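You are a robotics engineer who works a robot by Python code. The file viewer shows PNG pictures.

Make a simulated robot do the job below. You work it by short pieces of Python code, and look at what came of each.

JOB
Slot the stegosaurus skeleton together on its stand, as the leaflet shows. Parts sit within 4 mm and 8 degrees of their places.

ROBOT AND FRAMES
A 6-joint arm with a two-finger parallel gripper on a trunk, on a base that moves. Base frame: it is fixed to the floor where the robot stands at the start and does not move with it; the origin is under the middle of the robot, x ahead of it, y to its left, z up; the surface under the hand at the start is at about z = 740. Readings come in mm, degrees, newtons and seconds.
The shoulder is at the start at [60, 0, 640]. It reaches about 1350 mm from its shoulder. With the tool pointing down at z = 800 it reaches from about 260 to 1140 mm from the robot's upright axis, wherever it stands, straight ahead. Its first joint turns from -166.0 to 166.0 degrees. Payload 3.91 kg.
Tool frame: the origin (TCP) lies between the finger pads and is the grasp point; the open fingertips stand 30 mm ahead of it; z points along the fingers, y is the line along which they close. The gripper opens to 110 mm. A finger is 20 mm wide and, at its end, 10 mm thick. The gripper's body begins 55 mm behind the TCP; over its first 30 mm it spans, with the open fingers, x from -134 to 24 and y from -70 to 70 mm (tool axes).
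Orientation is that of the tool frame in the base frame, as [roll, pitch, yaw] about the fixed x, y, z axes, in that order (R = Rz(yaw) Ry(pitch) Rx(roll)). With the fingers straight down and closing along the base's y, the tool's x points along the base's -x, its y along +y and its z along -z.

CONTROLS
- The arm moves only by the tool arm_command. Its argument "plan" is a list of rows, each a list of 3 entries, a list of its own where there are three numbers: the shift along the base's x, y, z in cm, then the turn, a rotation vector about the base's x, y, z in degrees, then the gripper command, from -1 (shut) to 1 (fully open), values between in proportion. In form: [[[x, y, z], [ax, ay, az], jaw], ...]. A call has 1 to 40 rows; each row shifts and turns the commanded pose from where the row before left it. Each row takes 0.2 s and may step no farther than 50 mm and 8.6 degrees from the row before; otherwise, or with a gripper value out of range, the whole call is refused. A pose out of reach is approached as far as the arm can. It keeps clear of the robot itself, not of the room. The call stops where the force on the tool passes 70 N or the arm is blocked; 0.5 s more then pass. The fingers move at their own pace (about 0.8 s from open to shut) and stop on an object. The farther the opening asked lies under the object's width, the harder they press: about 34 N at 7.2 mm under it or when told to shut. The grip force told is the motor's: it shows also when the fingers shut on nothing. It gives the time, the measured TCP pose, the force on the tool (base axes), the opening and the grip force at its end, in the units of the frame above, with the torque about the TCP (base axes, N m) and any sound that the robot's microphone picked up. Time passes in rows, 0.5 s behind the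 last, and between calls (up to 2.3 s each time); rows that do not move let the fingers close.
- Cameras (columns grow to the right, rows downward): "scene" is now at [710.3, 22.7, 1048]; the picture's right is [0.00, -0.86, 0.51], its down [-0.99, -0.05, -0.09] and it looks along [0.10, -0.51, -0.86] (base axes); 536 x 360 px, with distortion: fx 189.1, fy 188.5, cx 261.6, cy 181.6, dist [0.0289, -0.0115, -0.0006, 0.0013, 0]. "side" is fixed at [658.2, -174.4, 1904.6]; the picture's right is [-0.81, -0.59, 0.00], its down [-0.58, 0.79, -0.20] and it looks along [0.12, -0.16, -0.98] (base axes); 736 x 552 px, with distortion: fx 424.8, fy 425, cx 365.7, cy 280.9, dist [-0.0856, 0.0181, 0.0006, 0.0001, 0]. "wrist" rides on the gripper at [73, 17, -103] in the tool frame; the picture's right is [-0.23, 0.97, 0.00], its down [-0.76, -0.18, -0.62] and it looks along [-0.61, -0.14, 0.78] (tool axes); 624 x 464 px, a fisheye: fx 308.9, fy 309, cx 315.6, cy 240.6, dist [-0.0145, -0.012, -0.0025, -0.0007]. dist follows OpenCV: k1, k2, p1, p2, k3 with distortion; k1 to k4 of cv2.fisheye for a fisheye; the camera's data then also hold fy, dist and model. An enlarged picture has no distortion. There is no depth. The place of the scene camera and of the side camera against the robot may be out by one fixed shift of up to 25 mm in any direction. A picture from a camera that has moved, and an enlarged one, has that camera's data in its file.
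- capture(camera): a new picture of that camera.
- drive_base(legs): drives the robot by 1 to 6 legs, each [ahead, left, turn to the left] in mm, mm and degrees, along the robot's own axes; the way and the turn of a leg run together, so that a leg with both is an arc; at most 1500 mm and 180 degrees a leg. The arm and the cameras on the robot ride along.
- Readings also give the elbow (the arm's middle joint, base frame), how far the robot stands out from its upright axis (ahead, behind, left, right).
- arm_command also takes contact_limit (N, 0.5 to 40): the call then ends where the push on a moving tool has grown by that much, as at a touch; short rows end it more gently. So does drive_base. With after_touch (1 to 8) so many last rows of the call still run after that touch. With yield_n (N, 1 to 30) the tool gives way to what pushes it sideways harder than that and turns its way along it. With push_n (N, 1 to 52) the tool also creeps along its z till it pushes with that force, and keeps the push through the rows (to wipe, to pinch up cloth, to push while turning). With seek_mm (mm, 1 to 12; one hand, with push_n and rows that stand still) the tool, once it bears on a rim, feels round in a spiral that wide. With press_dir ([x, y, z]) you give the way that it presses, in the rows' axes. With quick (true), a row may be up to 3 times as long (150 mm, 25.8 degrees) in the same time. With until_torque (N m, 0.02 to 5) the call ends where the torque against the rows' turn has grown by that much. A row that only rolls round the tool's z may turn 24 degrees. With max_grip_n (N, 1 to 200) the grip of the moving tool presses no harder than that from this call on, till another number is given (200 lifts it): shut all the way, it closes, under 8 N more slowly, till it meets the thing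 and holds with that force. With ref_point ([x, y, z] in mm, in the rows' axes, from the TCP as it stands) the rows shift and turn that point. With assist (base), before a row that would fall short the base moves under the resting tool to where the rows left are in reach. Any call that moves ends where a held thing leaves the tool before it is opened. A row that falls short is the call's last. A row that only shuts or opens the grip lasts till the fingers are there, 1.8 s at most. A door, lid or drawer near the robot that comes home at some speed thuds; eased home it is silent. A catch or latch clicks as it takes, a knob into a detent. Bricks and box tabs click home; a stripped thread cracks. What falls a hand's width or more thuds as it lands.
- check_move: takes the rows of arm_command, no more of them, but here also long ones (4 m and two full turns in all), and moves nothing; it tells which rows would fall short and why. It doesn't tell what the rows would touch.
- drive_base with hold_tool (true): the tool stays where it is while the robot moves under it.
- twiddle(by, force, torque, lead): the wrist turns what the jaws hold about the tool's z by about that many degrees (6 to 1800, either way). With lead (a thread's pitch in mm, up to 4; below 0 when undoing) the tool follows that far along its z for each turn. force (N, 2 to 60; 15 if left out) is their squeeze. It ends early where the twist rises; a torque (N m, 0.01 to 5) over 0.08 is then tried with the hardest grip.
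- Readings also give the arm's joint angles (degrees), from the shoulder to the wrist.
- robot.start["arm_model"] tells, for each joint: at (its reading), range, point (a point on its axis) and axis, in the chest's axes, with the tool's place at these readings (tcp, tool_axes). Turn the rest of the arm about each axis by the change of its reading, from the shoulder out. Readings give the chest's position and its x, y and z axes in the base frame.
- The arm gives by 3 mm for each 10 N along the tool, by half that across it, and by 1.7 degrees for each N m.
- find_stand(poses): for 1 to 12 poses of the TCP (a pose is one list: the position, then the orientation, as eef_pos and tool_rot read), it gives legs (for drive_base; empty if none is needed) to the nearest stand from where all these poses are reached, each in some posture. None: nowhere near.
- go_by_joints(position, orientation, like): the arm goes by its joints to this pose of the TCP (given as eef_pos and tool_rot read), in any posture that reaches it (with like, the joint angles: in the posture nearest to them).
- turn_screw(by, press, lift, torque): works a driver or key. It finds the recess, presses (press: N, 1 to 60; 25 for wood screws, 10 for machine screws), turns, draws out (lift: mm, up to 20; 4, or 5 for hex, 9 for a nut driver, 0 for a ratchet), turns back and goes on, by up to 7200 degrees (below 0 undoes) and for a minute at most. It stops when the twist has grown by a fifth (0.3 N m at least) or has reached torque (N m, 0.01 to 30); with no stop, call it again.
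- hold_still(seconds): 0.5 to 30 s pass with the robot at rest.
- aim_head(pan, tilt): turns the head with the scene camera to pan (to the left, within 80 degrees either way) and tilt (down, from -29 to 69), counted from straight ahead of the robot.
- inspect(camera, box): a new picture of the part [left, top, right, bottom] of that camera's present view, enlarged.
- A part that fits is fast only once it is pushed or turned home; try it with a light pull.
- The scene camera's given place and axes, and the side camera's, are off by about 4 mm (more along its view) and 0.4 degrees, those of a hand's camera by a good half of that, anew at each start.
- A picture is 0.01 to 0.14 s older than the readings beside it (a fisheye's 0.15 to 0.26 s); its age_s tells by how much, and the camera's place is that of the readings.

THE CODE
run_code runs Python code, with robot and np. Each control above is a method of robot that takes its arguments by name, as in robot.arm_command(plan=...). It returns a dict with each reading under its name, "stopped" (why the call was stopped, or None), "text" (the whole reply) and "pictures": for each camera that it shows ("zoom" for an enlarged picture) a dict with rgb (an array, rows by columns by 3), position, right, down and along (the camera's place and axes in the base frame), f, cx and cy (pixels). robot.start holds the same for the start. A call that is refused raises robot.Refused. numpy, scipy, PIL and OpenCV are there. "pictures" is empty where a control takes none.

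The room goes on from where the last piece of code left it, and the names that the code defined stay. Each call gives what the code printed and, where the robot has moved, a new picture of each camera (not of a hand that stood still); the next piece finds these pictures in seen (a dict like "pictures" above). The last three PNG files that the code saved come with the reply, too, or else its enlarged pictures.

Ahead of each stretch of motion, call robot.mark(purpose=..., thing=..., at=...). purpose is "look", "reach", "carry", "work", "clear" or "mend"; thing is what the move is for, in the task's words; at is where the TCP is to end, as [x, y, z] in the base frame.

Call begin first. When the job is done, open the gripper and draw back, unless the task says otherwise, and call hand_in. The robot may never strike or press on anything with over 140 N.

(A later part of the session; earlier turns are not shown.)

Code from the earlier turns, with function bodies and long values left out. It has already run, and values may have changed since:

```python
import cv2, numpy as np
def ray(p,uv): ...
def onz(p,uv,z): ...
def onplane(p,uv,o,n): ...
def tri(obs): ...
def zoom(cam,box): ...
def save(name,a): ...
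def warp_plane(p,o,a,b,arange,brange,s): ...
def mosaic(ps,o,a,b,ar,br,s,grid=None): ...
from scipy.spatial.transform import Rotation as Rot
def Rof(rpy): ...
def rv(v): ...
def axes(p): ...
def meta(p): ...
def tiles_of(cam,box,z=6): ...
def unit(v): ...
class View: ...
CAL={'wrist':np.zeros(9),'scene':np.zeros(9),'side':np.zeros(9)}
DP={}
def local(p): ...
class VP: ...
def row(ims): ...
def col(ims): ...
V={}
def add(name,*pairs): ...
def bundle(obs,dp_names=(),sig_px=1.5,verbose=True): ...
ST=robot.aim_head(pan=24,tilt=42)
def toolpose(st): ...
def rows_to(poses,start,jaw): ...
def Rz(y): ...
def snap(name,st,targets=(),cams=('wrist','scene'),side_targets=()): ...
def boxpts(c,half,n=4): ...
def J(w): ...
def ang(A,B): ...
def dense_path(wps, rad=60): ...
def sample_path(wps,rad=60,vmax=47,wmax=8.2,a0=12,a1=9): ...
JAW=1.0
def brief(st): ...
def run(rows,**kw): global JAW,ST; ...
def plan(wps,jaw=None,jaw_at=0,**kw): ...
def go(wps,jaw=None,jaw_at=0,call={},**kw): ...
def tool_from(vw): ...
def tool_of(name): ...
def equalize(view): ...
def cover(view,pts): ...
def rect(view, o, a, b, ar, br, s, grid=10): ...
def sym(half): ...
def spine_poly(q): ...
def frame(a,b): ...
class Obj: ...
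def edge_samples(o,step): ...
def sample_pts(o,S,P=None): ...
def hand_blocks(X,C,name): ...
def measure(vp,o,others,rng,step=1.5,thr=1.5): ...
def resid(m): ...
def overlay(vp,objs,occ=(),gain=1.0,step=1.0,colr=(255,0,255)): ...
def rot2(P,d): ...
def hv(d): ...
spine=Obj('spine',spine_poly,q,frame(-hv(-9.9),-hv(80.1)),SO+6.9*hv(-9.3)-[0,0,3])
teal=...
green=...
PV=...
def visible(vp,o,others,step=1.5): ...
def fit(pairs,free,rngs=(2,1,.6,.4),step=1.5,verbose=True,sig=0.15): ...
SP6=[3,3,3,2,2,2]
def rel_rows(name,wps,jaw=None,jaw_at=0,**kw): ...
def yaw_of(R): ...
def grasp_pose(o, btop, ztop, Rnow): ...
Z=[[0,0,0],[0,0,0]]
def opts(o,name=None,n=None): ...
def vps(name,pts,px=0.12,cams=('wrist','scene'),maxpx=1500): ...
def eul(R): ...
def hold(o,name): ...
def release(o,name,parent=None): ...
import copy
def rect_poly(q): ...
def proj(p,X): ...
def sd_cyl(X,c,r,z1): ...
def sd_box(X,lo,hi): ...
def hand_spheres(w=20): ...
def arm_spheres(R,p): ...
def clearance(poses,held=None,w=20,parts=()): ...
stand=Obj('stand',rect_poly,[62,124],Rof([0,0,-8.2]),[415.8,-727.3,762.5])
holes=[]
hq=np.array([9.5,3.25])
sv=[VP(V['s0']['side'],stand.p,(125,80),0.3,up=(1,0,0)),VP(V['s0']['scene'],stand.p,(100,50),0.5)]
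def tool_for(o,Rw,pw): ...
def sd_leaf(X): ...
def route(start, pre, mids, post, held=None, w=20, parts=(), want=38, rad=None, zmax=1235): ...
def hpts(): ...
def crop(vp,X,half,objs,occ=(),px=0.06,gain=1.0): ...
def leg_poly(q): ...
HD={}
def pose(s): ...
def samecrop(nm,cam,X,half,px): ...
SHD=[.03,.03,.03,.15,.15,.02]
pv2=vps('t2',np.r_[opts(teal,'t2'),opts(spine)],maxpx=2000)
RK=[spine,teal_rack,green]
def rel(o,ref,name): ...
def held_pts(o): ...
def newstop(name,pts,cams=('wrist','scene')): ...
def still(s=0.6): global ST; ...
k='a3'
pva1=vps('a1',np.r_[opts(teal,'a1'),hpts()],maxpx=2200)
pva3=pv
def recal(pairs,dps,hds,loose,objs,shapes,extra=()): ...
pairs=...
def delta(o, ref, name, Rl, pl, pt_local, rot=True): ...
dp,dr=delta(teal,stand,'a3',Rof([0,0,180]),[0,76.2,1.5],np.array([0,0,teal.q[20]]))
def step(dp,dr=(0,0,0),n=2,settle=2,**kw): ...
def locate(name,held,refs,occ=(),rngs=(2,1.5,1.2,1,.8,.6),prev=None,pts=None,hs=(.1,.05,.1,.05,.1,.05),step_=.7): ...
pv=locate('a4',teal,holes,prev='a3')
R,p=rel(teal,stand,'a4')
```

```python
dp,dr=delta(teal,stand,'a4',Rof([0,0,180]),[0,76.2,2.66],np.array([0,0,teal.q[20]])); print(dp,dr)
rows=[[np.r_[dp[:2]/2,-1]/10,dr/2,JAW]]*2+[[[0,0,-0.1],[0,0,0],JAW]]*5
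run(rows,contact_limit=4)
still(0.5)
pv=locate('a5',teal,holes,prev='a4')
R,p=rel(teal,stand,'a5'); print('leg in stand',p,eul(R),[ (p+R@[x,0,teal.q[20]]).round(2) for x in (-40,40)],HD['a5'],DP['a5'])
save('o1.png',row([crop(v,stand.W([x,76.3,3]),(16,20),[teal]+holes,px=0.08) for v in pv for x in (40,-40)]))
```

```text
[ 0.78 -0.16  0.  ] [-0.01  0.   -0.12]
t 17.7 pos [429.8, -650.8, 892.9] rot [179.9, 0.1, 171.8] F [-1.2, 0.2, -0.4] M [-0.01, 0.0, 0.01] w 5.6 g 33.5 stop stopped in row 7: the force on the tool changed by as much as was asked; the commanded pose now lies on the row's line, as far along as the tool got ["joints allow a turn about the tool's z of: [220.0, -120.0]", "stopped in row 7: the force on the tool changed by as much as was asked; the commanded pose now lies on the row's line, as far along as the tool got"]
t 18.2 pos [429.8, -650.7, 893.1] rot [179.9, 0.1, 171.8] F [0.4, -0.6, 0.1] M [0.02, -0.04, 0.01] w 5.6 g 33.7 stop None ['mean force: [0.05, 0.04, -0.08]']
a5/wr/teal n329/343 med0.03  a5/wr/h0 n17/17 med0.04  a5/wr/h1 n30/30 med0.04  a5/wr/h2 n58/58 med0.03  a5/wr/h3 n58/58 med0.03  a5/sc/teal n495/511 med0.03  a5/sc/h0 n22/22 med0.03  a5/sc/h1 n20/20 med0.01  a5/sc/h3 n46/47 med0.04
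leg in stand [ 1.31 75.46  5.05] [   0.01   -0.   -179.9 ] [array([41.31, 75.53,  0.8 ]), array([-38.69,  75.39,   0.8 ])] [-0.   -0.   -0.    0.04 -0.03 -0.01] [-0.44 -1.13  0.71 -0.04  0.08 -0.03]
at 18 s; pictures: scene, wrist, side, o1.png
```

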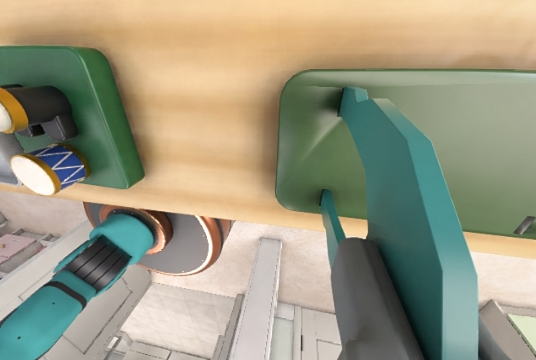

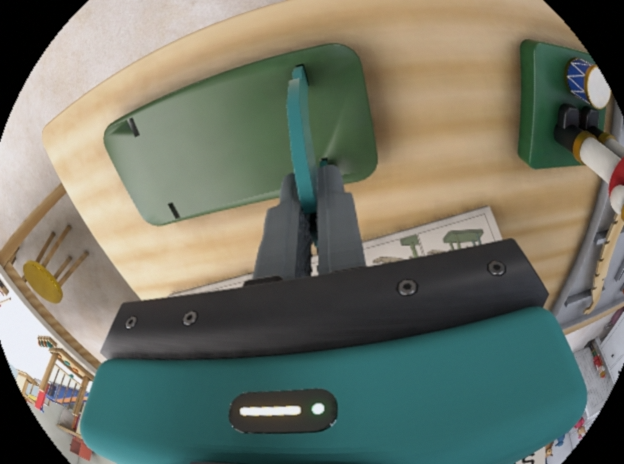

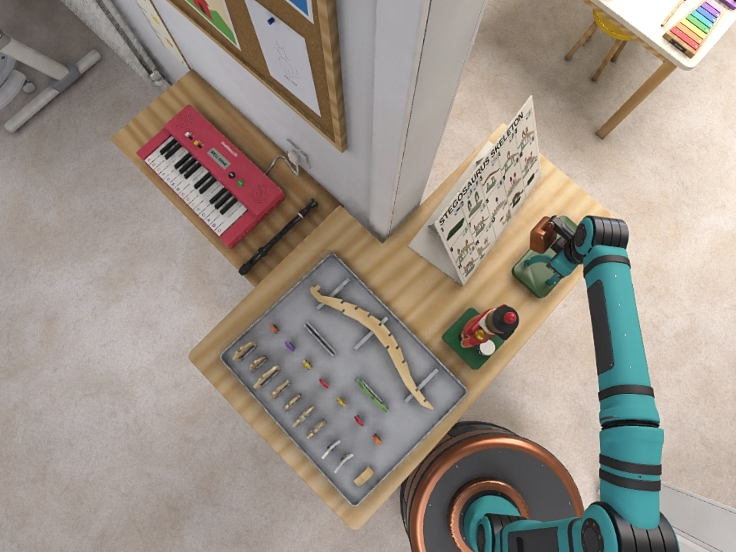

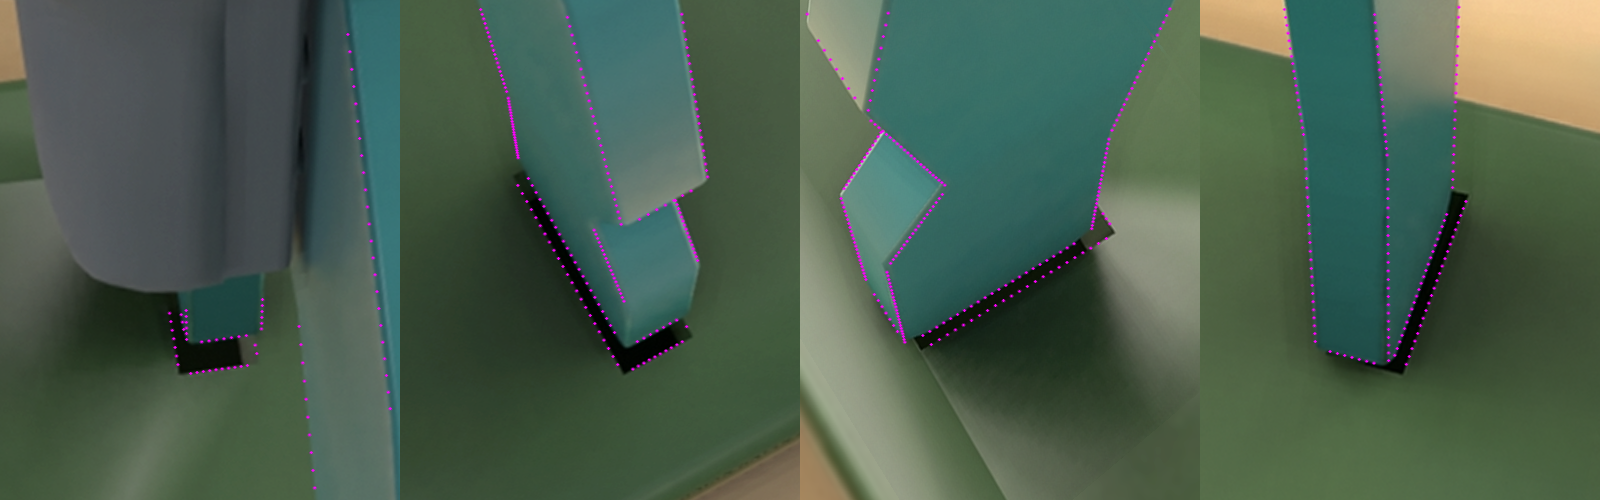

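```python
dp,dr=delta(teal,stand,'a5',Rof([0,0,180]),[0,76.2,0.6],np.array([0,0,teal.q[20]])); print(dp,dr)
robot.mark(purpose='work',thing='teal front legs into the stand',at=[429,-650,880])
step(dp,dr,n=1,settle=0)
run([Z+[JAW]]*3,push_n=12,seek_mm=2.5)
still(0.5)
pv=locate('a6',teal,holes[2:],prev='a5',pts=hpts())
R,p=rel(teal,stand,'a6'); print('leg in stand',p,eul(R),[ (p+R@[x,0,teal.q[20]]).round(2) for x in (-40,40)],HD['a6'],DP['a6'])
save('o1.png',row([crop(v,stand.W([x,76.3,3]),(16,20),[teal]+holes,px=0.08) for v in pv for x in (40,-40)]))
```

```text
[-1.2   0.89 -0.2 ] [ 0.01 -0.   -0.1 ]
t 19.0 pos [428.0, -650.7, 893.1] rot [-180.0, 0.2, 171.8] F [0.1, 0.4, -0.2] M [-0.02, 0.01, -0.01] w 5.6 g 33.8 stop None ["joints allow a turn about the tool's z of: [220.0, -120.0]"]
t 37.1 pos [427.1, -650.0, 877.5] rot [-179.8, 1.0, 173.0] F [6.3, -0.3, 9.6] M [0.05, -0.3, -0.38] w 5.7 g 33.9 stop None ['mean force: [0.57, -0.25, 7.14]', "joints allow a turn about the tool's z of: [220.0, -110.0]", 'the tool went since the first touch: [-1.0, -0.2, 0.0]']
t 37.6 pos [426.9, -649.6, 877.6] rot [-179.7, 1.0, 173.0] F [7.0, -1.0, 8.3] M [-0.03, -0.3, -0.35] w 5.7 g 34.2 stop None ['mean force: [6.29, -1.01, 9.02]']
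a6/wr/teal n114/344 med0.15  a6/wr/h2 n58/58 med0.02  a6/wr/h3 n58/58 med0.02  a6/sc/teal n207/512 med0.06  a6/sc/h3 n2/5 med0.07
leg in stand [  0.32  76.29 -11.41] [   0.39    0.74 -178.66] [array([ 40.36,  77.2 , -15.14]), array([-39.61,  75.33, -16.17])] [ 0.    0.    0.   -0.01 -0.1   0.  ] [-0.28 -0.18  0.32 -0.03  0.11  0.07]
at 38 s; pictures: scene, wrist, side, o1.png
```

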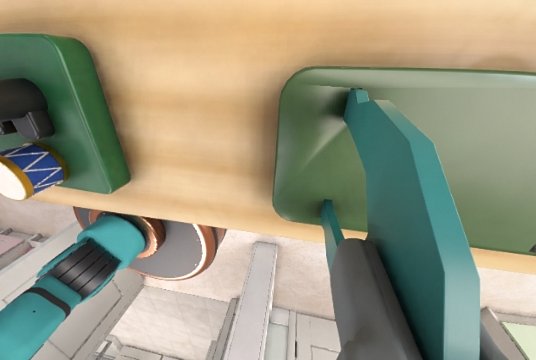

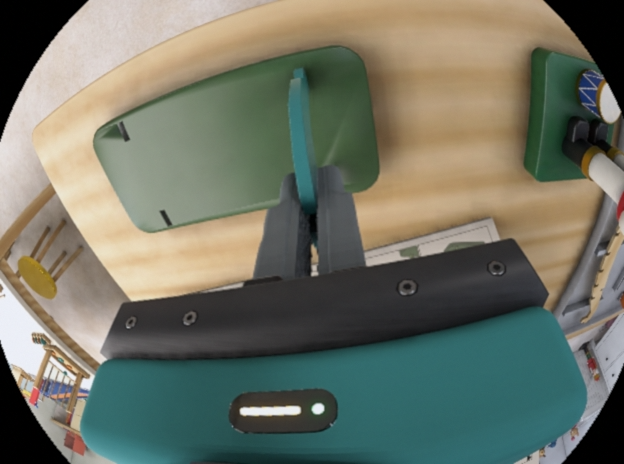

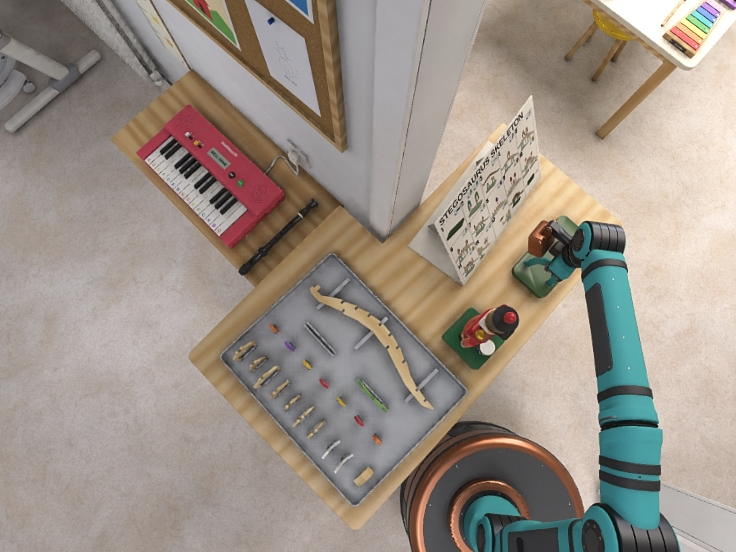

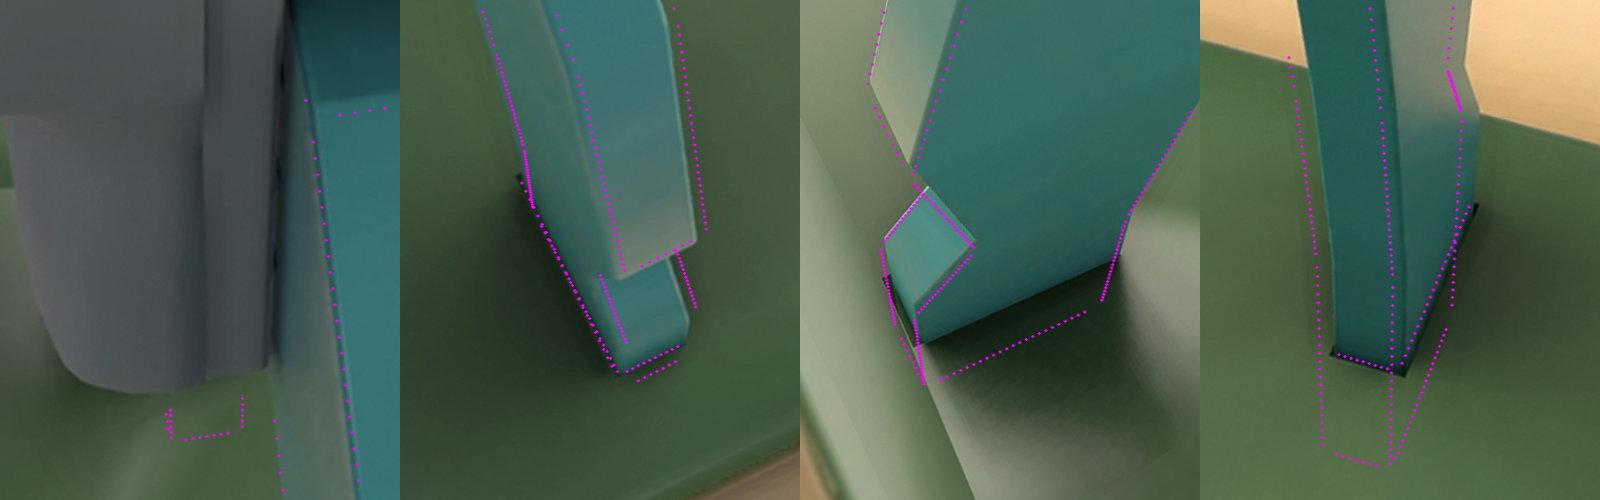

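```python
run([[[0.05,0,-0.15],[0,0,-0.8],JAW]]*2+[Z+[JAW]]*3)
print(ST['text'])
```

```text
t 38.7 pos [427.0, -650.1, 875.9] rot [-179.6, 0.8, 173.0] F [5.2, -1.5, 15.2] M [-0.03, -0.17, -0.33] w 5.7 g 34.4 stop None ['mean force: [4.75, -1.2, 14.76]', "joints allow a turn about the tool's z of: [220.0, -110.0]"]
clock: 38.7
eef_pos: [427.0, -650.1, 875.9]
tool_rot: [-179.6, 0.8, 173.0]
wrist_force: [5.2, -1.5, 15.2]
mean force: [4.75, -1.2, 14.76]
moment: [-0.03, -0.17, -0.33]
width: 5.7
grip_force: 34.4
joint angles: [60.7, 15.6, 0.0, 91.3, 0.5, 72.2, -53.9]
elbow: [162.1, -177.7, 1199.6]
joints allow a turn about the tool's z of: [220.0, -110.0]
robot x, y, heading: [1.8, 2.2, 0.2]
stands out: [540.0, 305.0, 305.0, 713.0]
chest position: [61.1, -1.3, 640.2]
chest axes: [[1.0, 0.0, -0.0024], [0.0, 1.0, 0.0021], [0.0024, -0.0021, 1.0]]
head pan, tilt: [10.4, 30.0]
at 39 s; pictures: scene, wrist, side
```

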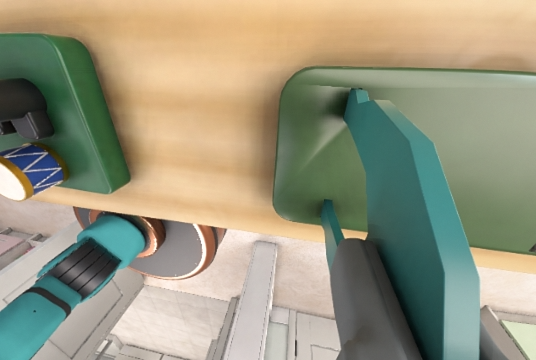

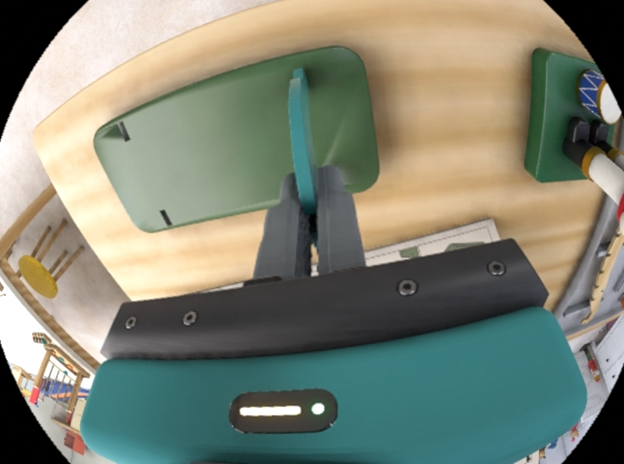

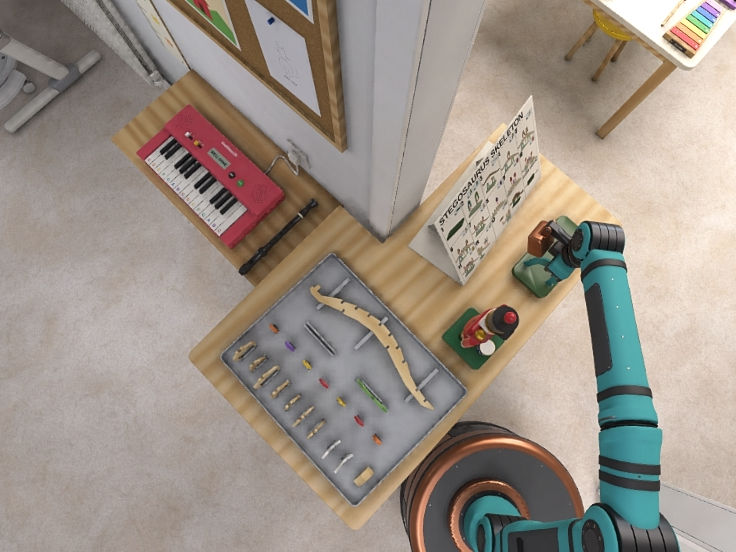

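```python
teal.zmin=13
def edge_poly(q):
    a,b,r=q; t=np.radians(np.arange(0,91,15)); c=np.stack([a-r+r*np.cos(t),b-r+r*np.sin(t)],1)
    return np.r_[c,(c*[-1,1])[::-1],-c,(c*[1,-1])[::-1]]
newstop('a7',np.r_[held_pts(teal),hpts()]); HD['a7'][:]=HD['a5']
pv=vps('a7',np.r_[opts(teal,'a7'),hpts()],maxpx=2200)
fit([(v,[teal],[]) for v in pv],[(teal.d,None,[1,.5,1,.5,.5,1.5])],rngs=(2,1.5,1,.6,.4)); teal.bake(); print(teal.p+teal.R@[0,0,teal.q[0]],eul(teal.R))
fit([(v,holes[2:],[teal]) for v in pv],[(DP['a7'],None,[2,2,2,.15,.15,.15])],rngs=(2,1.5,1,.6,.4),step=.7)
fit([(v,holes,[teal]) for v in pv],[(DP['a7'],None,[2,2,2,.15,.15,.15])],rngs=(.6,.4),step=.7)
R,p=rel(teal,stand,'a7'); print('leg in stand',p,eul(R),[ (p+R@[x,0,teal.q[20]]).round(2) for x in (-40,40)],DP['a7'])
save('o1.png',row([crop(v,stand.W([x,76.3,3]),(16,20),[teal]+holes,px=0.08) for v in pv for x in (40,-40)]))
```

```text
a7/wr/teal n115/126 med0.07  a7/sc/teal n171/171 med0.06
[2.15 0.76 0.2 ] [179.99   0.42   1.05]
a7/wr/h2 n58/58 med0.02  a7/wr/h3 n58/58 med0.02  a7/sc/h3 n8/8 med0.14
a7/wr/h2 n58/58 med0.03  a7/wr/h3 n58/58 med0.02  a7/sc/h0 n9/9 med0.03  a7/sc/h1 n9/9 med0.02  a7/sc/h3 n8/8 med0.16
leg in stand [ -0.28  76.54 -10.85] [   0.27    0.39 -179.82] [array([ 39.75,  76.64, -14.83]), array([-40.25,  76.39, -15.37])] [ 0.2  -0.37  0.78 -0.08  0.04 -0.13]
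at 39 s; pictures: o1.png
```

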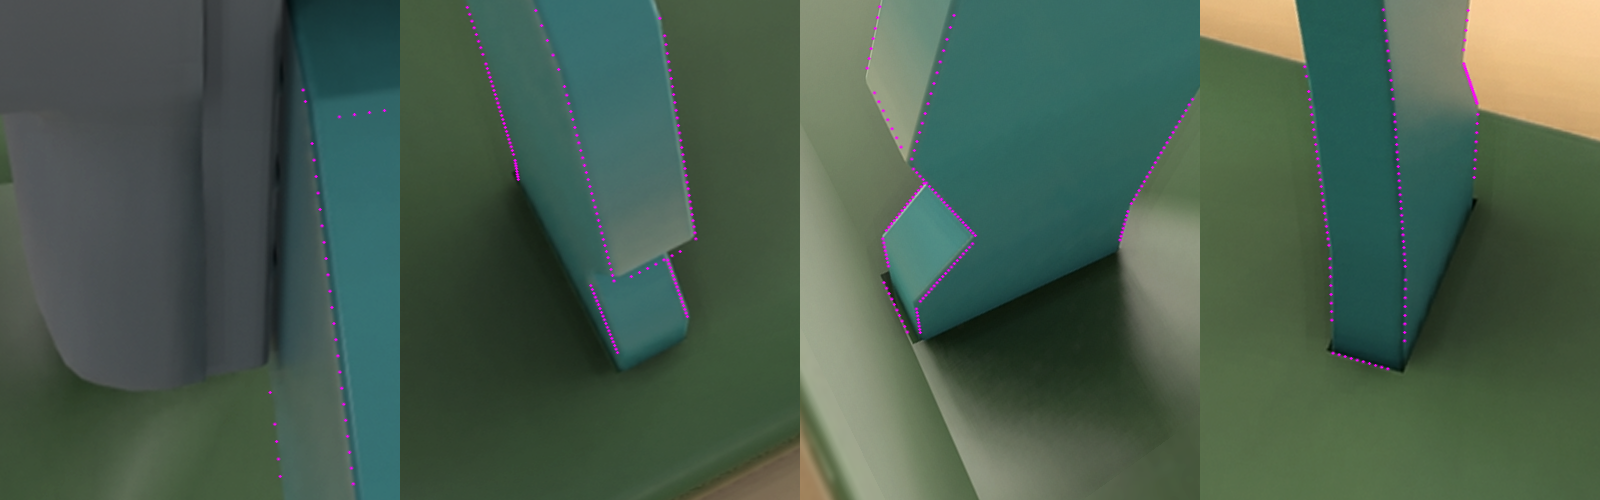

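```python
v=VP(V['a1']['scene'],stand.W([40,76.2,-4]),(16,16),0.04); im=v.show(False,1.3)
for dz,c in ((0,(255,0,255)),(-10,(255,255,0)),(-15,(0,255,255)),(-20,(255,0,0))):
    for sx in (-1,1):
        for sy in (-1,1):
            q=v.proj(stand.W([40.09+sx*9.27,76.2+sy*3.2,dz]))[0]; cv2.circle(im,(int(q[0]),int(q[1])),3,c,-1)
save('o1.png',im)
G,gp=grasp_pose(green,green.q[0],0,Rz(170)); print(gp,eul(G))
R0,p0=toolpose(ST)
wps=route((R0,p0),[(R0,p0+[0,0,80])],[(Rz(171),[600,-520,1130]),(Rz(171),[640,-330,1100])],[(G,gp+[0,0,80]),(G,gp)],None,w=30,rad=[45,150,150,45])
rows,poses=plan(wps,rad=[45,150,150,45]); print(clearance(poses,None,30))
```

```text
[ 612.62 -118.46  890.23] [-179.94   -0.01  169.93]
via [[577.0, -482.0, 1116.0], [609.0, -344.0, 1087.0]]
({'nut': (38, 10, 20), 'leaf': (101, 7, 16), 'door': (88, 9, 17)}, 961, 21)
at 39 s; pictures: o1.png
```

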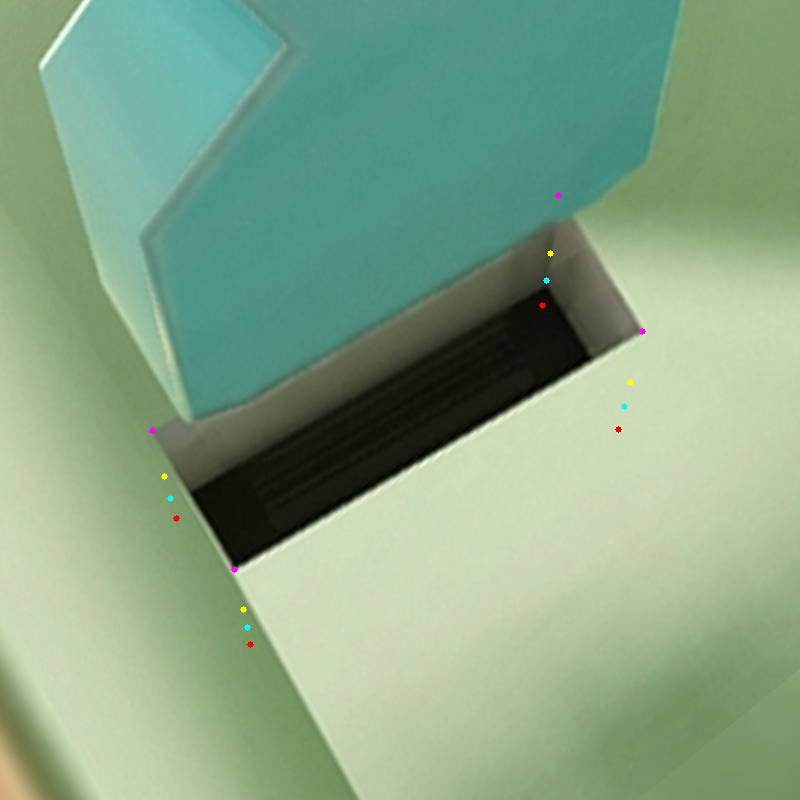

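```python
def leave(unload,w,lift,thing):
    # ease the push, open, and draw straight back
    robot.mark(purpose='clear',thing=thing,at=[float(a) for a in np.array(ST['eef_pos'])+lift])
    n=max(2,int(np.ceil(np.linalg.norm(lift)/22)))
    f=np.minimum(np.arange(1,n+1),2.); f/=f.sum()
    run([[np.array(unload)/10,[0,0,0],JAW],Z+[J(w)]]+[[np.array(lift)/10*k,[0,0,0],J(w)] for k in f])
leave([0,0,3.5],30,np.array([0,0,50.]),'teal front legs')
release(teal,'a7',stand)
R0,p0=toolpose(ST); gq=gp+[0,0,50]
wps=route((R0,p0),[],[(Rz(171),[577,-482,1116]),(Rz(171),[609,-344,1087])],[(G,gq+[0,0,40]),(G,gq)],None,w=30,rad=[150,150,40])
rows,poses=plan(wps,rad=[150,150,40]); cl=clearance(poses,None,30); print(cl)
teal.R=Rof([0,0,180]); teal.p=np.array([0,76.2,-11.0])
if min(v[0] for v in cl[0].values())>28:
    robot.mark(purpose='reach',thing='green hind legs',at=[float(a) for a in gp])
    run(rows+[Z+[JAW]]*2)
    pv=locate('g1',None,[green,spine],step_=1.5); print(DP['g1'],HD['g1'])
    Rt,pt=tool_of('g1'); print('top in tool',Rt.T@(green.W([0,0,green.q[0]])-pt),eul(Rt.T@green.R))
```

```text
t 40.4 pos [427.9, -650.9, 924.9] rot [-179.8, 0.3, 173.4] F [-0.5, -0.2, 0.1] M [0.01, 0.0, -0.02] w 29.6 g 0.0 stop None ["joints allow a turn about the tool's z of: [220.0, -110.0]"]
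via [[599.0, -480.0, 1114.0], [607.0, -345.0, 1086.0]]
({'nut': (37, 5, 14), 'leaf': (85, 5, 16), 'door': (76, 8, 17)}, 967, 19)
t 45.5 pos [614.9, -120.8, 940.1] rot [-179.6, -0.2, 169.8] F [0.6, -0.6, -0.7] M [0.01, 0.0, 0.03] w 29.6 g 0.0 stop None ['mean force: [0.38, -0.1, 0.0]', "joints allow a turn about the tool's z of: [170.0, -170.0]"]
g1/wr/green n256/260 med0.05  g1/wr/spine n326/330 med0.05  g1/sc/green n275/278 med0.07  g1/sc/spine n309/310 med0.06
[-0.75  0.76  0.49  0.1   0.03 -0.  ] [-0.   -0.01 -0.01 -0.01 -0.02 -0.02]
top in tool [ 2.76  2.44 50.09] [179.85  -0.08  -0.  ]
at 46 s; pictures: scene, wrist, side, 466_zoom.png, 467_zoom.png, 468_zoom.png
```

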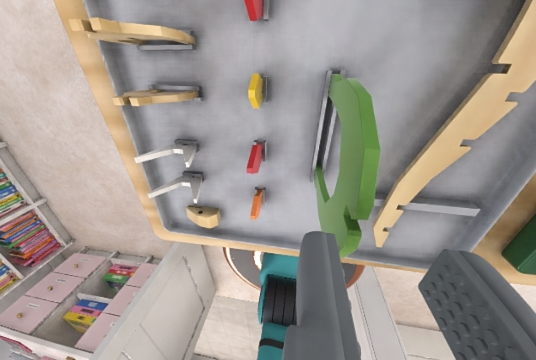

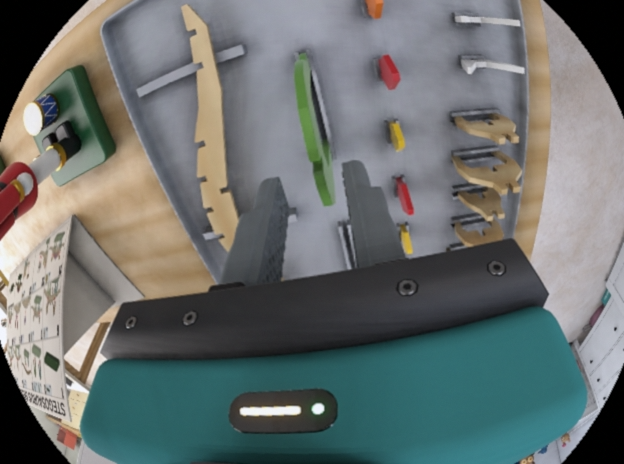

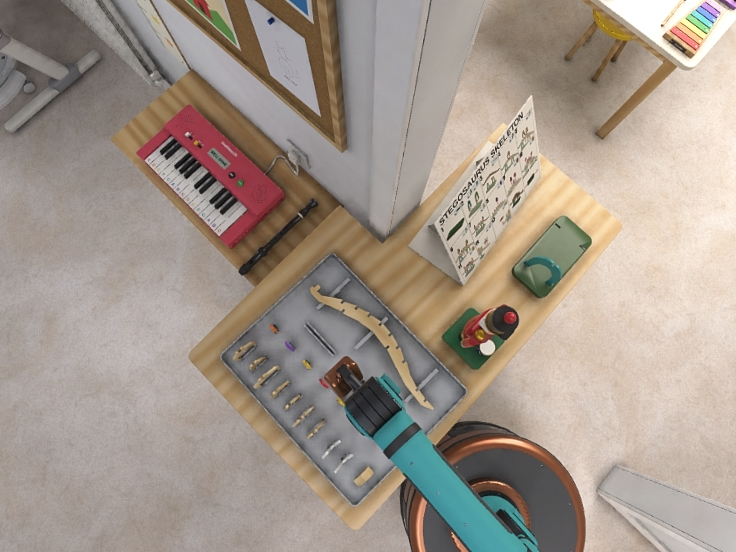

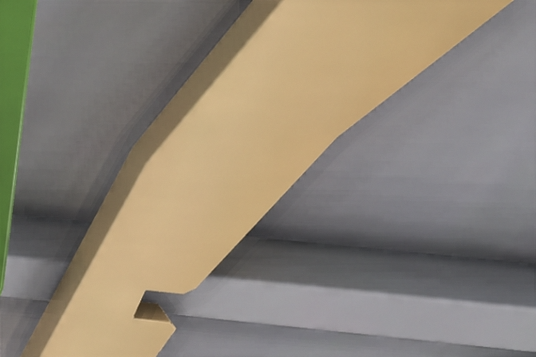

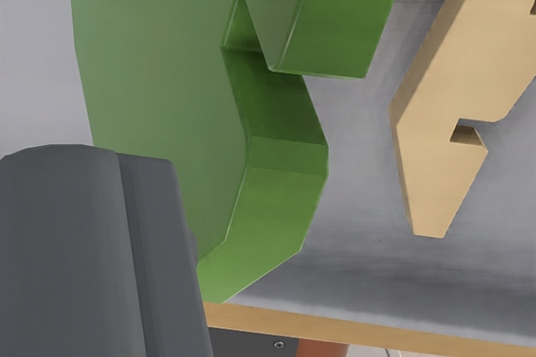

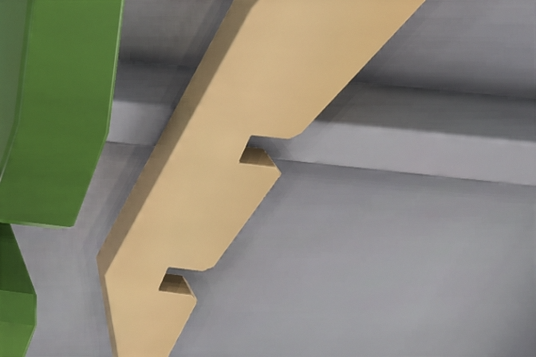

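```python
small=np.r_[boxpts([520,50,760],[30,45,20],4),boxpts([590,45,780],[40,45,35],5),boxpts([700,40,790],[50,50,45],5),boxpts([630,-50,775],[120,25,28],8)]
for c in ('wrist','scene'): cover(V['g1'][c],small)
PAD=np.array([1.5,0.7,0.])
G,gp=grasp_pose(green,green.q[0],0,Rt)
rows=rel_rows('g1',[(G,gp+[0,0,25]),(G,gp)],vmax=25,rad=12,a0=8,a1=6)
run(rows+[Z+[JAW],Z+[-1]])
green.q[20:]=[-5,1.8]; teal.q[20:]=[-5,1.8]
green_rack=copy.deepcopy(green)
P=np.r_[opts(green),opts(spine)]
newstop('g2',np.r_[P,small]); DP['g2'][:]=0
pv=vps('g2',P,maxpx=2200)
fit([(v,[spine],[green]) for v in pv],[(DP['g2'],None,[2,2,2,.2,.2,.2])],rngs=(2,1.5,1,.6,.4))
hold(green,'g2')
fit([(v,[green],[]) for v in pv],[(green.d,None,SP6)],rngs=(1.5,1,.6,.4,.3)); green.bake()
print(green.p+green.R@[0,0,green.q[0]],eul(green.R),DP['g2']); pvg2=pv
def tiny(): save('x.png',np.zeros((8,8,3)))
tiny()
```

```text
t 47.4 pos [611.5, -117.7, 890.3] rot [179.9, 0.0, 169.9] F [-0.9, 0.4, 0.1] M [-0.04, 0.0, 0.05] w 5.8 g 33.7 stop None ['mean force: [0.03, -0.02, -0.03]', "joints allow a turn about the tool's z of: [170.0, -170.0]"]
g2/wr/spine n385/389 med0.04  g2/sc/spine n35/35 med0.15
g2/wr/green n115/118 med0.03  g2/sc/green n174/191 med0.06
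[-0.83  0.94 -1.09] [-179.67    0.14    0.02] [ 0.25  1.09 -0.1   0.12  0.02  0.08]
at 47 s; pictures: scene, wrist, side, x.png
```

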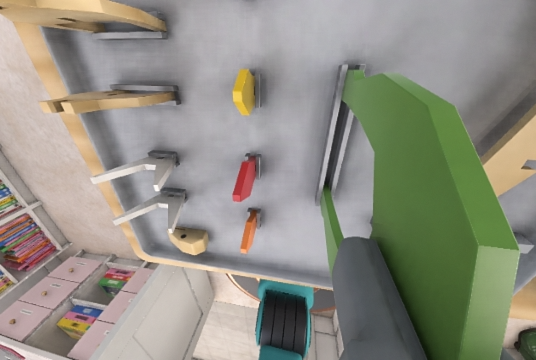

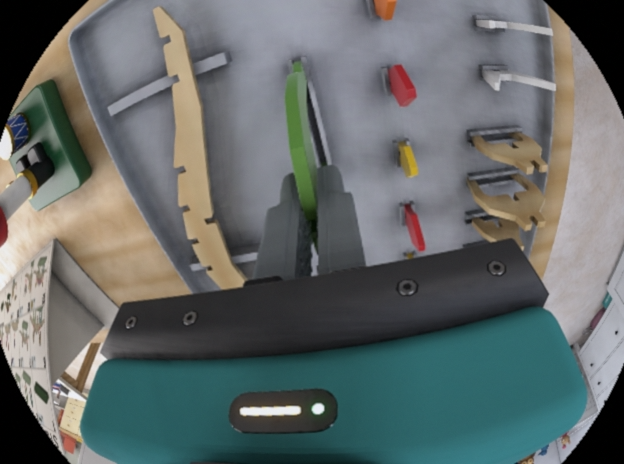

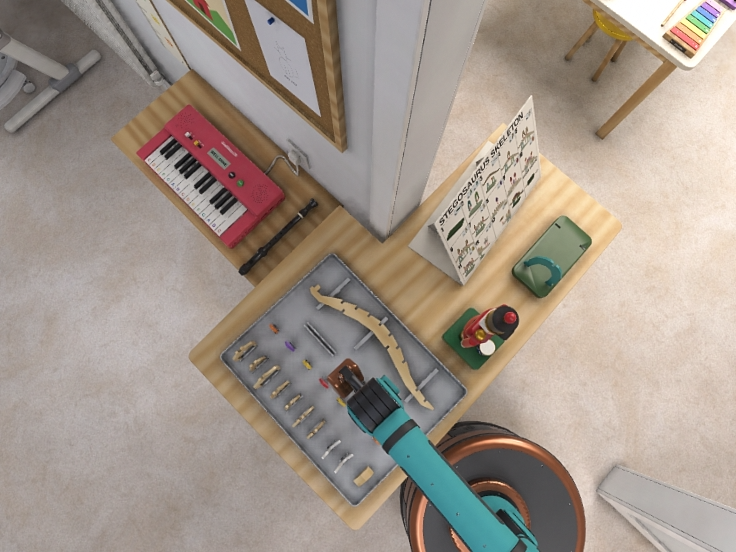

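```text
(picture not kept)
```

```python
Rl=stand.R@Rof([0,0,180])
A,t=tool_for(green,Rl,stand.W([0,-76.2,5+7])); print(t,eul(A))
R0,p0=toolpose(ST); RAD=[50,150,150,90]
teal.zmin=13
wps=route((R0,p0),[(R0,p0+[0,0,70])],[(Rz(171),[650,-330,1100]),(Rz(171),[610,-510,1150])],[(A,t+[0,0,130]),(A,t)],green,rad=RAD)
rows,poses=plan(wps,rad=RAD,a1=6); cl=clearance(poses,green,parts=[teal]); print(cl)
if min(v[0] for v in cl[0].values())>28:
    robot.mark(purpose='carry',thing='green hind legs',at=[float(a) for a in t-[0,0,23]])
    run(rows+[Z+[JAW]]*3)
    green.zmin=None
    pv=locate('g3',green,holes[2:]+[teal],prev='a5')
    R,p=rel(green,stand,'g3'); print('leg in stand',p,eul(R),[ (p+R@[x,0,green.q[20]]).round(2) for x in (-46,46)],HD['g3'],DP['g3'])
    save('o1.png',row([crop(v,stand.W([x,-76.3,3]),(16,20),[green]+holes,px=0.08) for v in pv for x in (46,-46)]))
```

```text
[ 404.81 -801.75  916.65] [179.77   0.13 171.85]
via [[663.0, -394.0, 1138.0], [606.0, -511.0, 1157.0]]
({'nut': (36, 10, 76), 'leaf': (41, 11, 161), 'door': (37, 10, 17), 'teal': (70, 16, 79)}, 1053, 26)
t 53.8 pos [405.1, -801.4, 917.1] rot [179.6, 0.3, 171.8] F [-0.5, 0.0, -0.2] M [0.03, -0.02, 0.04] w 5.8 g 33.7 stop None ['mean force: [-0.34, -0.1, -0.1]', "joints allow a turn about the tool's z of: [230.0, -110.0]"]
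g3/wr/green n309/327 med0.15  g3/wr/h2 n19/19 med0.04  g3/wr/h3 n9/9 med0.08  g3/wr/teal n627/650 med0.07  g3/sc/green n537/549 med0.10  g3/sc/h2 n29/30 med0.54  g3/sc/h3 n34/34 med0.14  g3/sc/teal n202/212 med0.32
leg in stand [ -0.3  -76.35  11.89] [ -0.16   0.32 179.85] [array([ 45.73, -76.46,   7.14]), array([-46.27, -76.21,   6.63])] [-0.   -0.   -0.    0.1  -0.02 -0.02] [-0.42 -0.34  0.45 -0.06 -0.24 -0.11]
at 54 s; pictures: scene, wrist, side, o1.png
```

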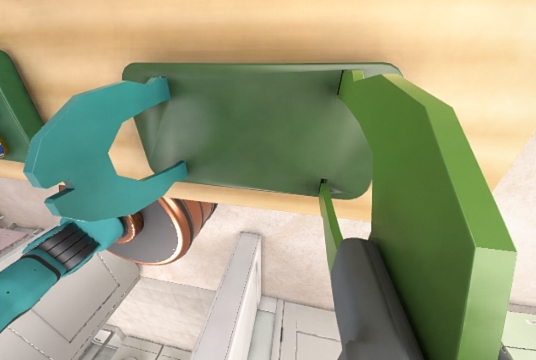

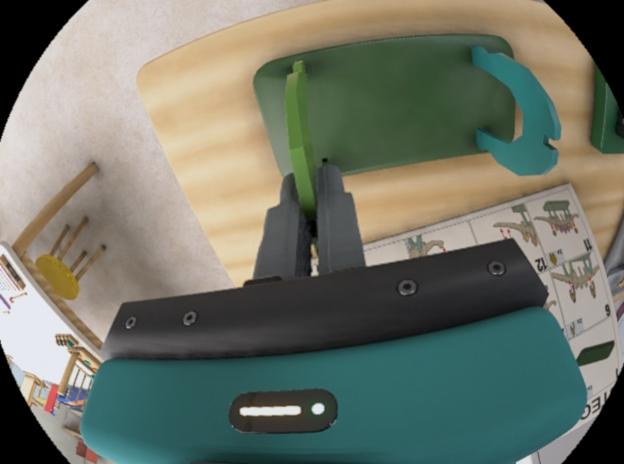

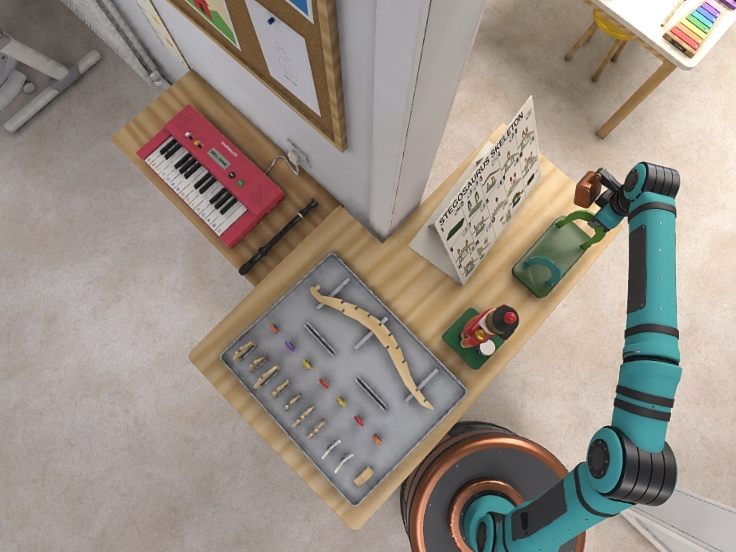

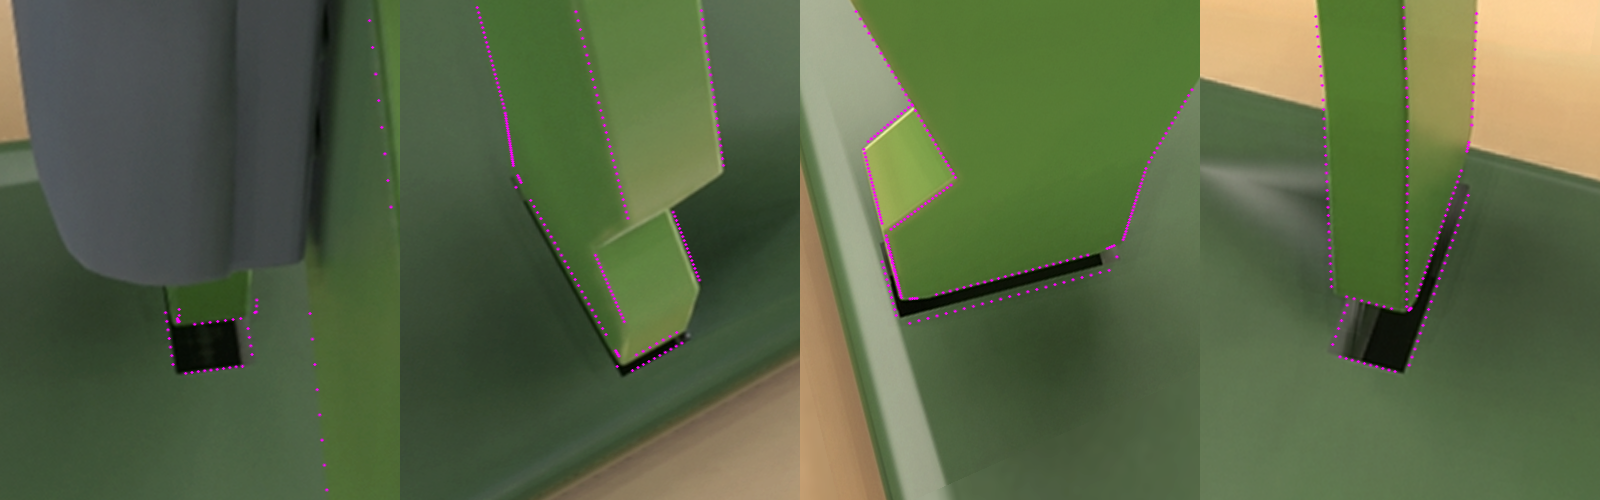

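```python
fit([(v,[green],[]) for v in pv],[(green.d,None,[1,.5,1,.5,.5,.5]),(HD['g3'],None,SHD,0)],rngs=(1,.8,.6,.4,.3)); green.bake(); print(green.p+green.R@[0,0,green.q[0]],eul(green.R),HD['g3'])
fit([(v,holes[2:],[green]) for v in pv],[(DP['g3'],None,[2,2,2,.1,.1,.1],0)],rngs=(1.2,1,.8,.6,.4),step=.5); print(DP['g3'])
fit([(v,[teal],[green]) for v in pv],[(teal.d,None,[.5,.5,1,1,.3,.3])],rngs=(2,1.5,1,.6,.4)); teal.bake(); print(teal.p,eul(teal.R))
fit([(v,[green,teal]+holes,[]) for v in pv],[(DP['g3'],None,[2,2,2,.1,.1,.1],0),(HD['g3'],None,SHD,0),(green.d,None,.5),(teal.d,None,.5),(green.q,None,.3)],rngs=(.6,.4,.3),step=.7); teal.bake(); green.bake()
print(teal.p,eul(teal.R),green.q)
R,p=rel(green,stand,'g3'); print('leg in stand',p,eul(R),[ (p+R@[x,0,green.q[20]]).round(2) for x in (-46,46)],HD['g3'],DP['g3'])
save('o1.png',row([crop(v,stand.W([x,-76.3,3]),(16,20),[green]+holes,px=0.08) for v in pv for x in (46,-46)]))
```

```text
g3/wr/green n149/154 med0.05  g3/sc/green n255/258 med0.08
[-0.27  0.85 -1.54] [-179.86    0.02    0.09] [-0.   -0.   -0.    0.07  0.03 -0.  ]
g3/wr/h2 n22/22 med0.06  g3/wr/h3 n12/12 med0.10  g3/sc/h2 n40/40 med0.03  g3/sc/h3 n47/47 med0.14
[ 0.34 -0.48 -0.02 -0.01 -0.02  0.08]
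g3/wr/teal n287/294 med0.07  g3/sc/teal n89/95 med0.22
[ -0.4   76.23 -11.23] [  -0.1    -0.19 -179.7 ]
g3/wr/green n297/315 med0.04  g3/wr/teal n606/650 med0.06  g3/wr/h2 n15/15 med0.06  g3/wr/h3 n9/9 med0.07  g3/sc/green n528/528 med0.06  g3/sc/teal n200/212 med0.18  g3/sc/h1 n9/9 med0.04  g3/sc/h2 n29/29 med0.02  g3/sc/h3 n34/34 med0.14
[ -0.4   76.21 -11.14] [  -0.13   -0.18 -179.69] [144.24  11.93  12.71  32.02 134.11  47.87 107.36  53.96  71.72  49.95  32.97  55.03  22.99  37.33  34.4   62.07  29.22  88.27   7.98 106.44  -4.59   1.81]
leg in stand [ -0.32 -76.03  12.  ] [  -0.33    0.09 -179.89] [array([ 45.69, -75.92,   7.49]), array([-46.31, -76.09,   7.34])] [-0.   -0.01 -0.    0.04  0.02 -0.01] [ 0.3  -0.56  0.05 -0.   -0.02  0.08]
at 54 s; pictures: o1.png
```

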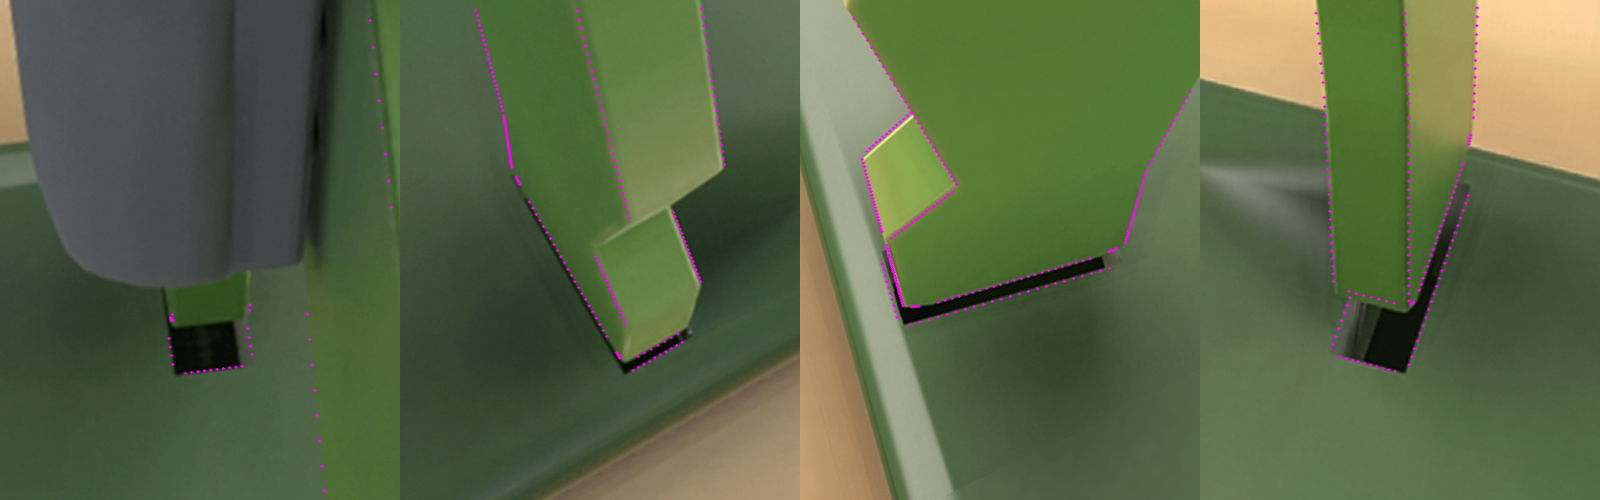

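```python
dp,dr=delta(green,stand,'g3',Rof([0,0,180]),[0,-76.2,7.4],np.array([0,0,green.q[20]]),rot=False); print(dp,dr)
robot.mark(purpose='work',thing='green hind legs into the stand',at=[405,-801.5,893])
def down(d,n,lat=(0,0),dr=(0,0,0)): return [[np.r_[np.array(lat[:2])/n,-d/n]/10,np.array(dr)/n,JAW]]*n
z0=ST['eef_pos'][2]
run(down(5,2,dp)+down(6,4)+down(18,7),contact_limit=6); print('sank',z0-ST['eef_pos'][2])
```

```text
[ 0.28 -0.24 -0.01] [0. 0. 0.]
t 55.6 pos [403.8, -800.6, 909.0] rot [179.6, 0.2, 171.9] F [0.5, -0.1, 0.5] M [0.01, 0.05, -0.02] w 5.8 g 34.1 stop stopped in row 7: the force on the tool changed by as much as was asked; the commanded pose now lies on the row's line, as far along as the tool got ["joints allow a turn about the tool's z of: [230.0, -110.0]", "stopped in row 7: the force on the tool changed by as much as was asked; the commanded pose now lies on the row's line, as far along as the tool got"]
sank 8.100000000000023
at 56 s; pictures: scene, wrist, side
```

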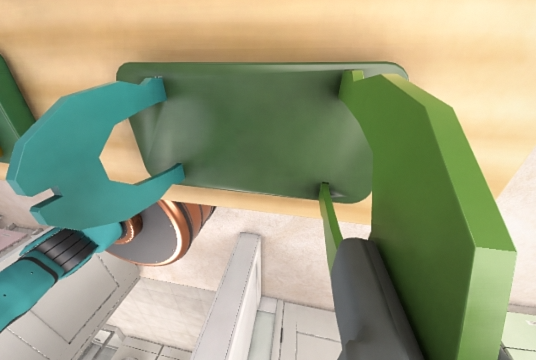

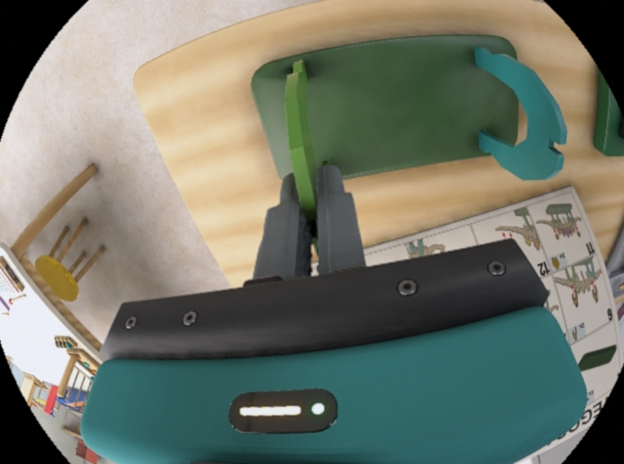

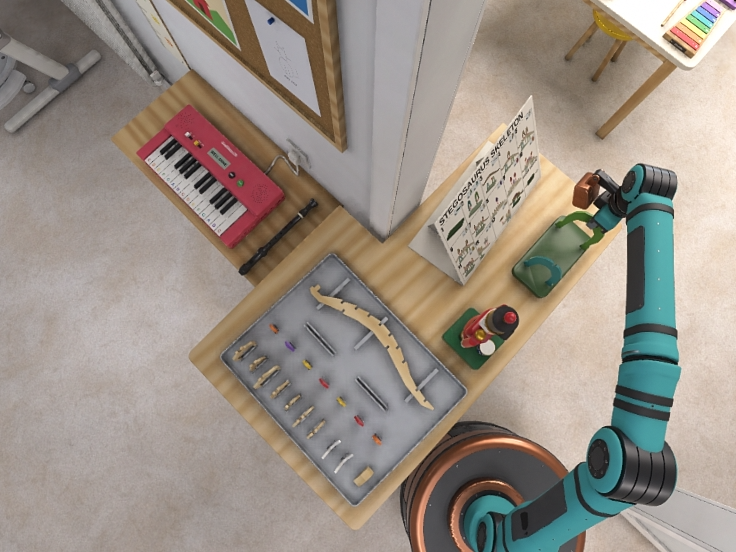

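```python
still(0.5)
pv=locate('g4',green,holes[2:]+[teal],prev='g3',hs=(.3,.1,.3,.2,.3,.2))
R,p=rel(green,stand,'g4'); print('leg in stand',p,eul(R),[ (p+R@[x,0,green.q[20]]).round(2) for x in (-46,46)],HD['g4'],DP['g4'])
save('o1.png',row([crop(v,stand.W([x,-76.3,3]),(16,20),[green]+holes,px=0.08) for v in pv for x in (46,-46)]))
```

```text
t 56.1 pos [403.9, -800.5, 909.0] rot [179.6, 0.2, 171.9] F [-0.3, -0.2, 0.2] M [0.01, 0.02, 0.03] w 5.8 g 34.0 stop None ['mean force: [-0.19, -0.27, 0.69]']
g4/wr/green n307/319 med0.05  g4/wr/h2 n12/12 med0.09  g4/wr/teal n602/649 med0.05  g4/sc/green n530/530 med0.08  g4/sc/h2 n9/9 med0.03  g4/sc/h3 n12/12 med0.23  g4/sc/teal n193/195 med0.22
leg in stand [ -0.28 -75.26   5.29] [  -0.33    0.05 -179.9 ] [array([ 45.73, -75.15,   0.74]), array([-46.27, -75.31,   0.66])] [-0.   -0.01 -0.01  0.04  0.03 -0.01] [-0.25  1.2  -0.38  0.16  0.18  0.02]
at 56 s; pictures: scene, wrist, side, o1.png
```

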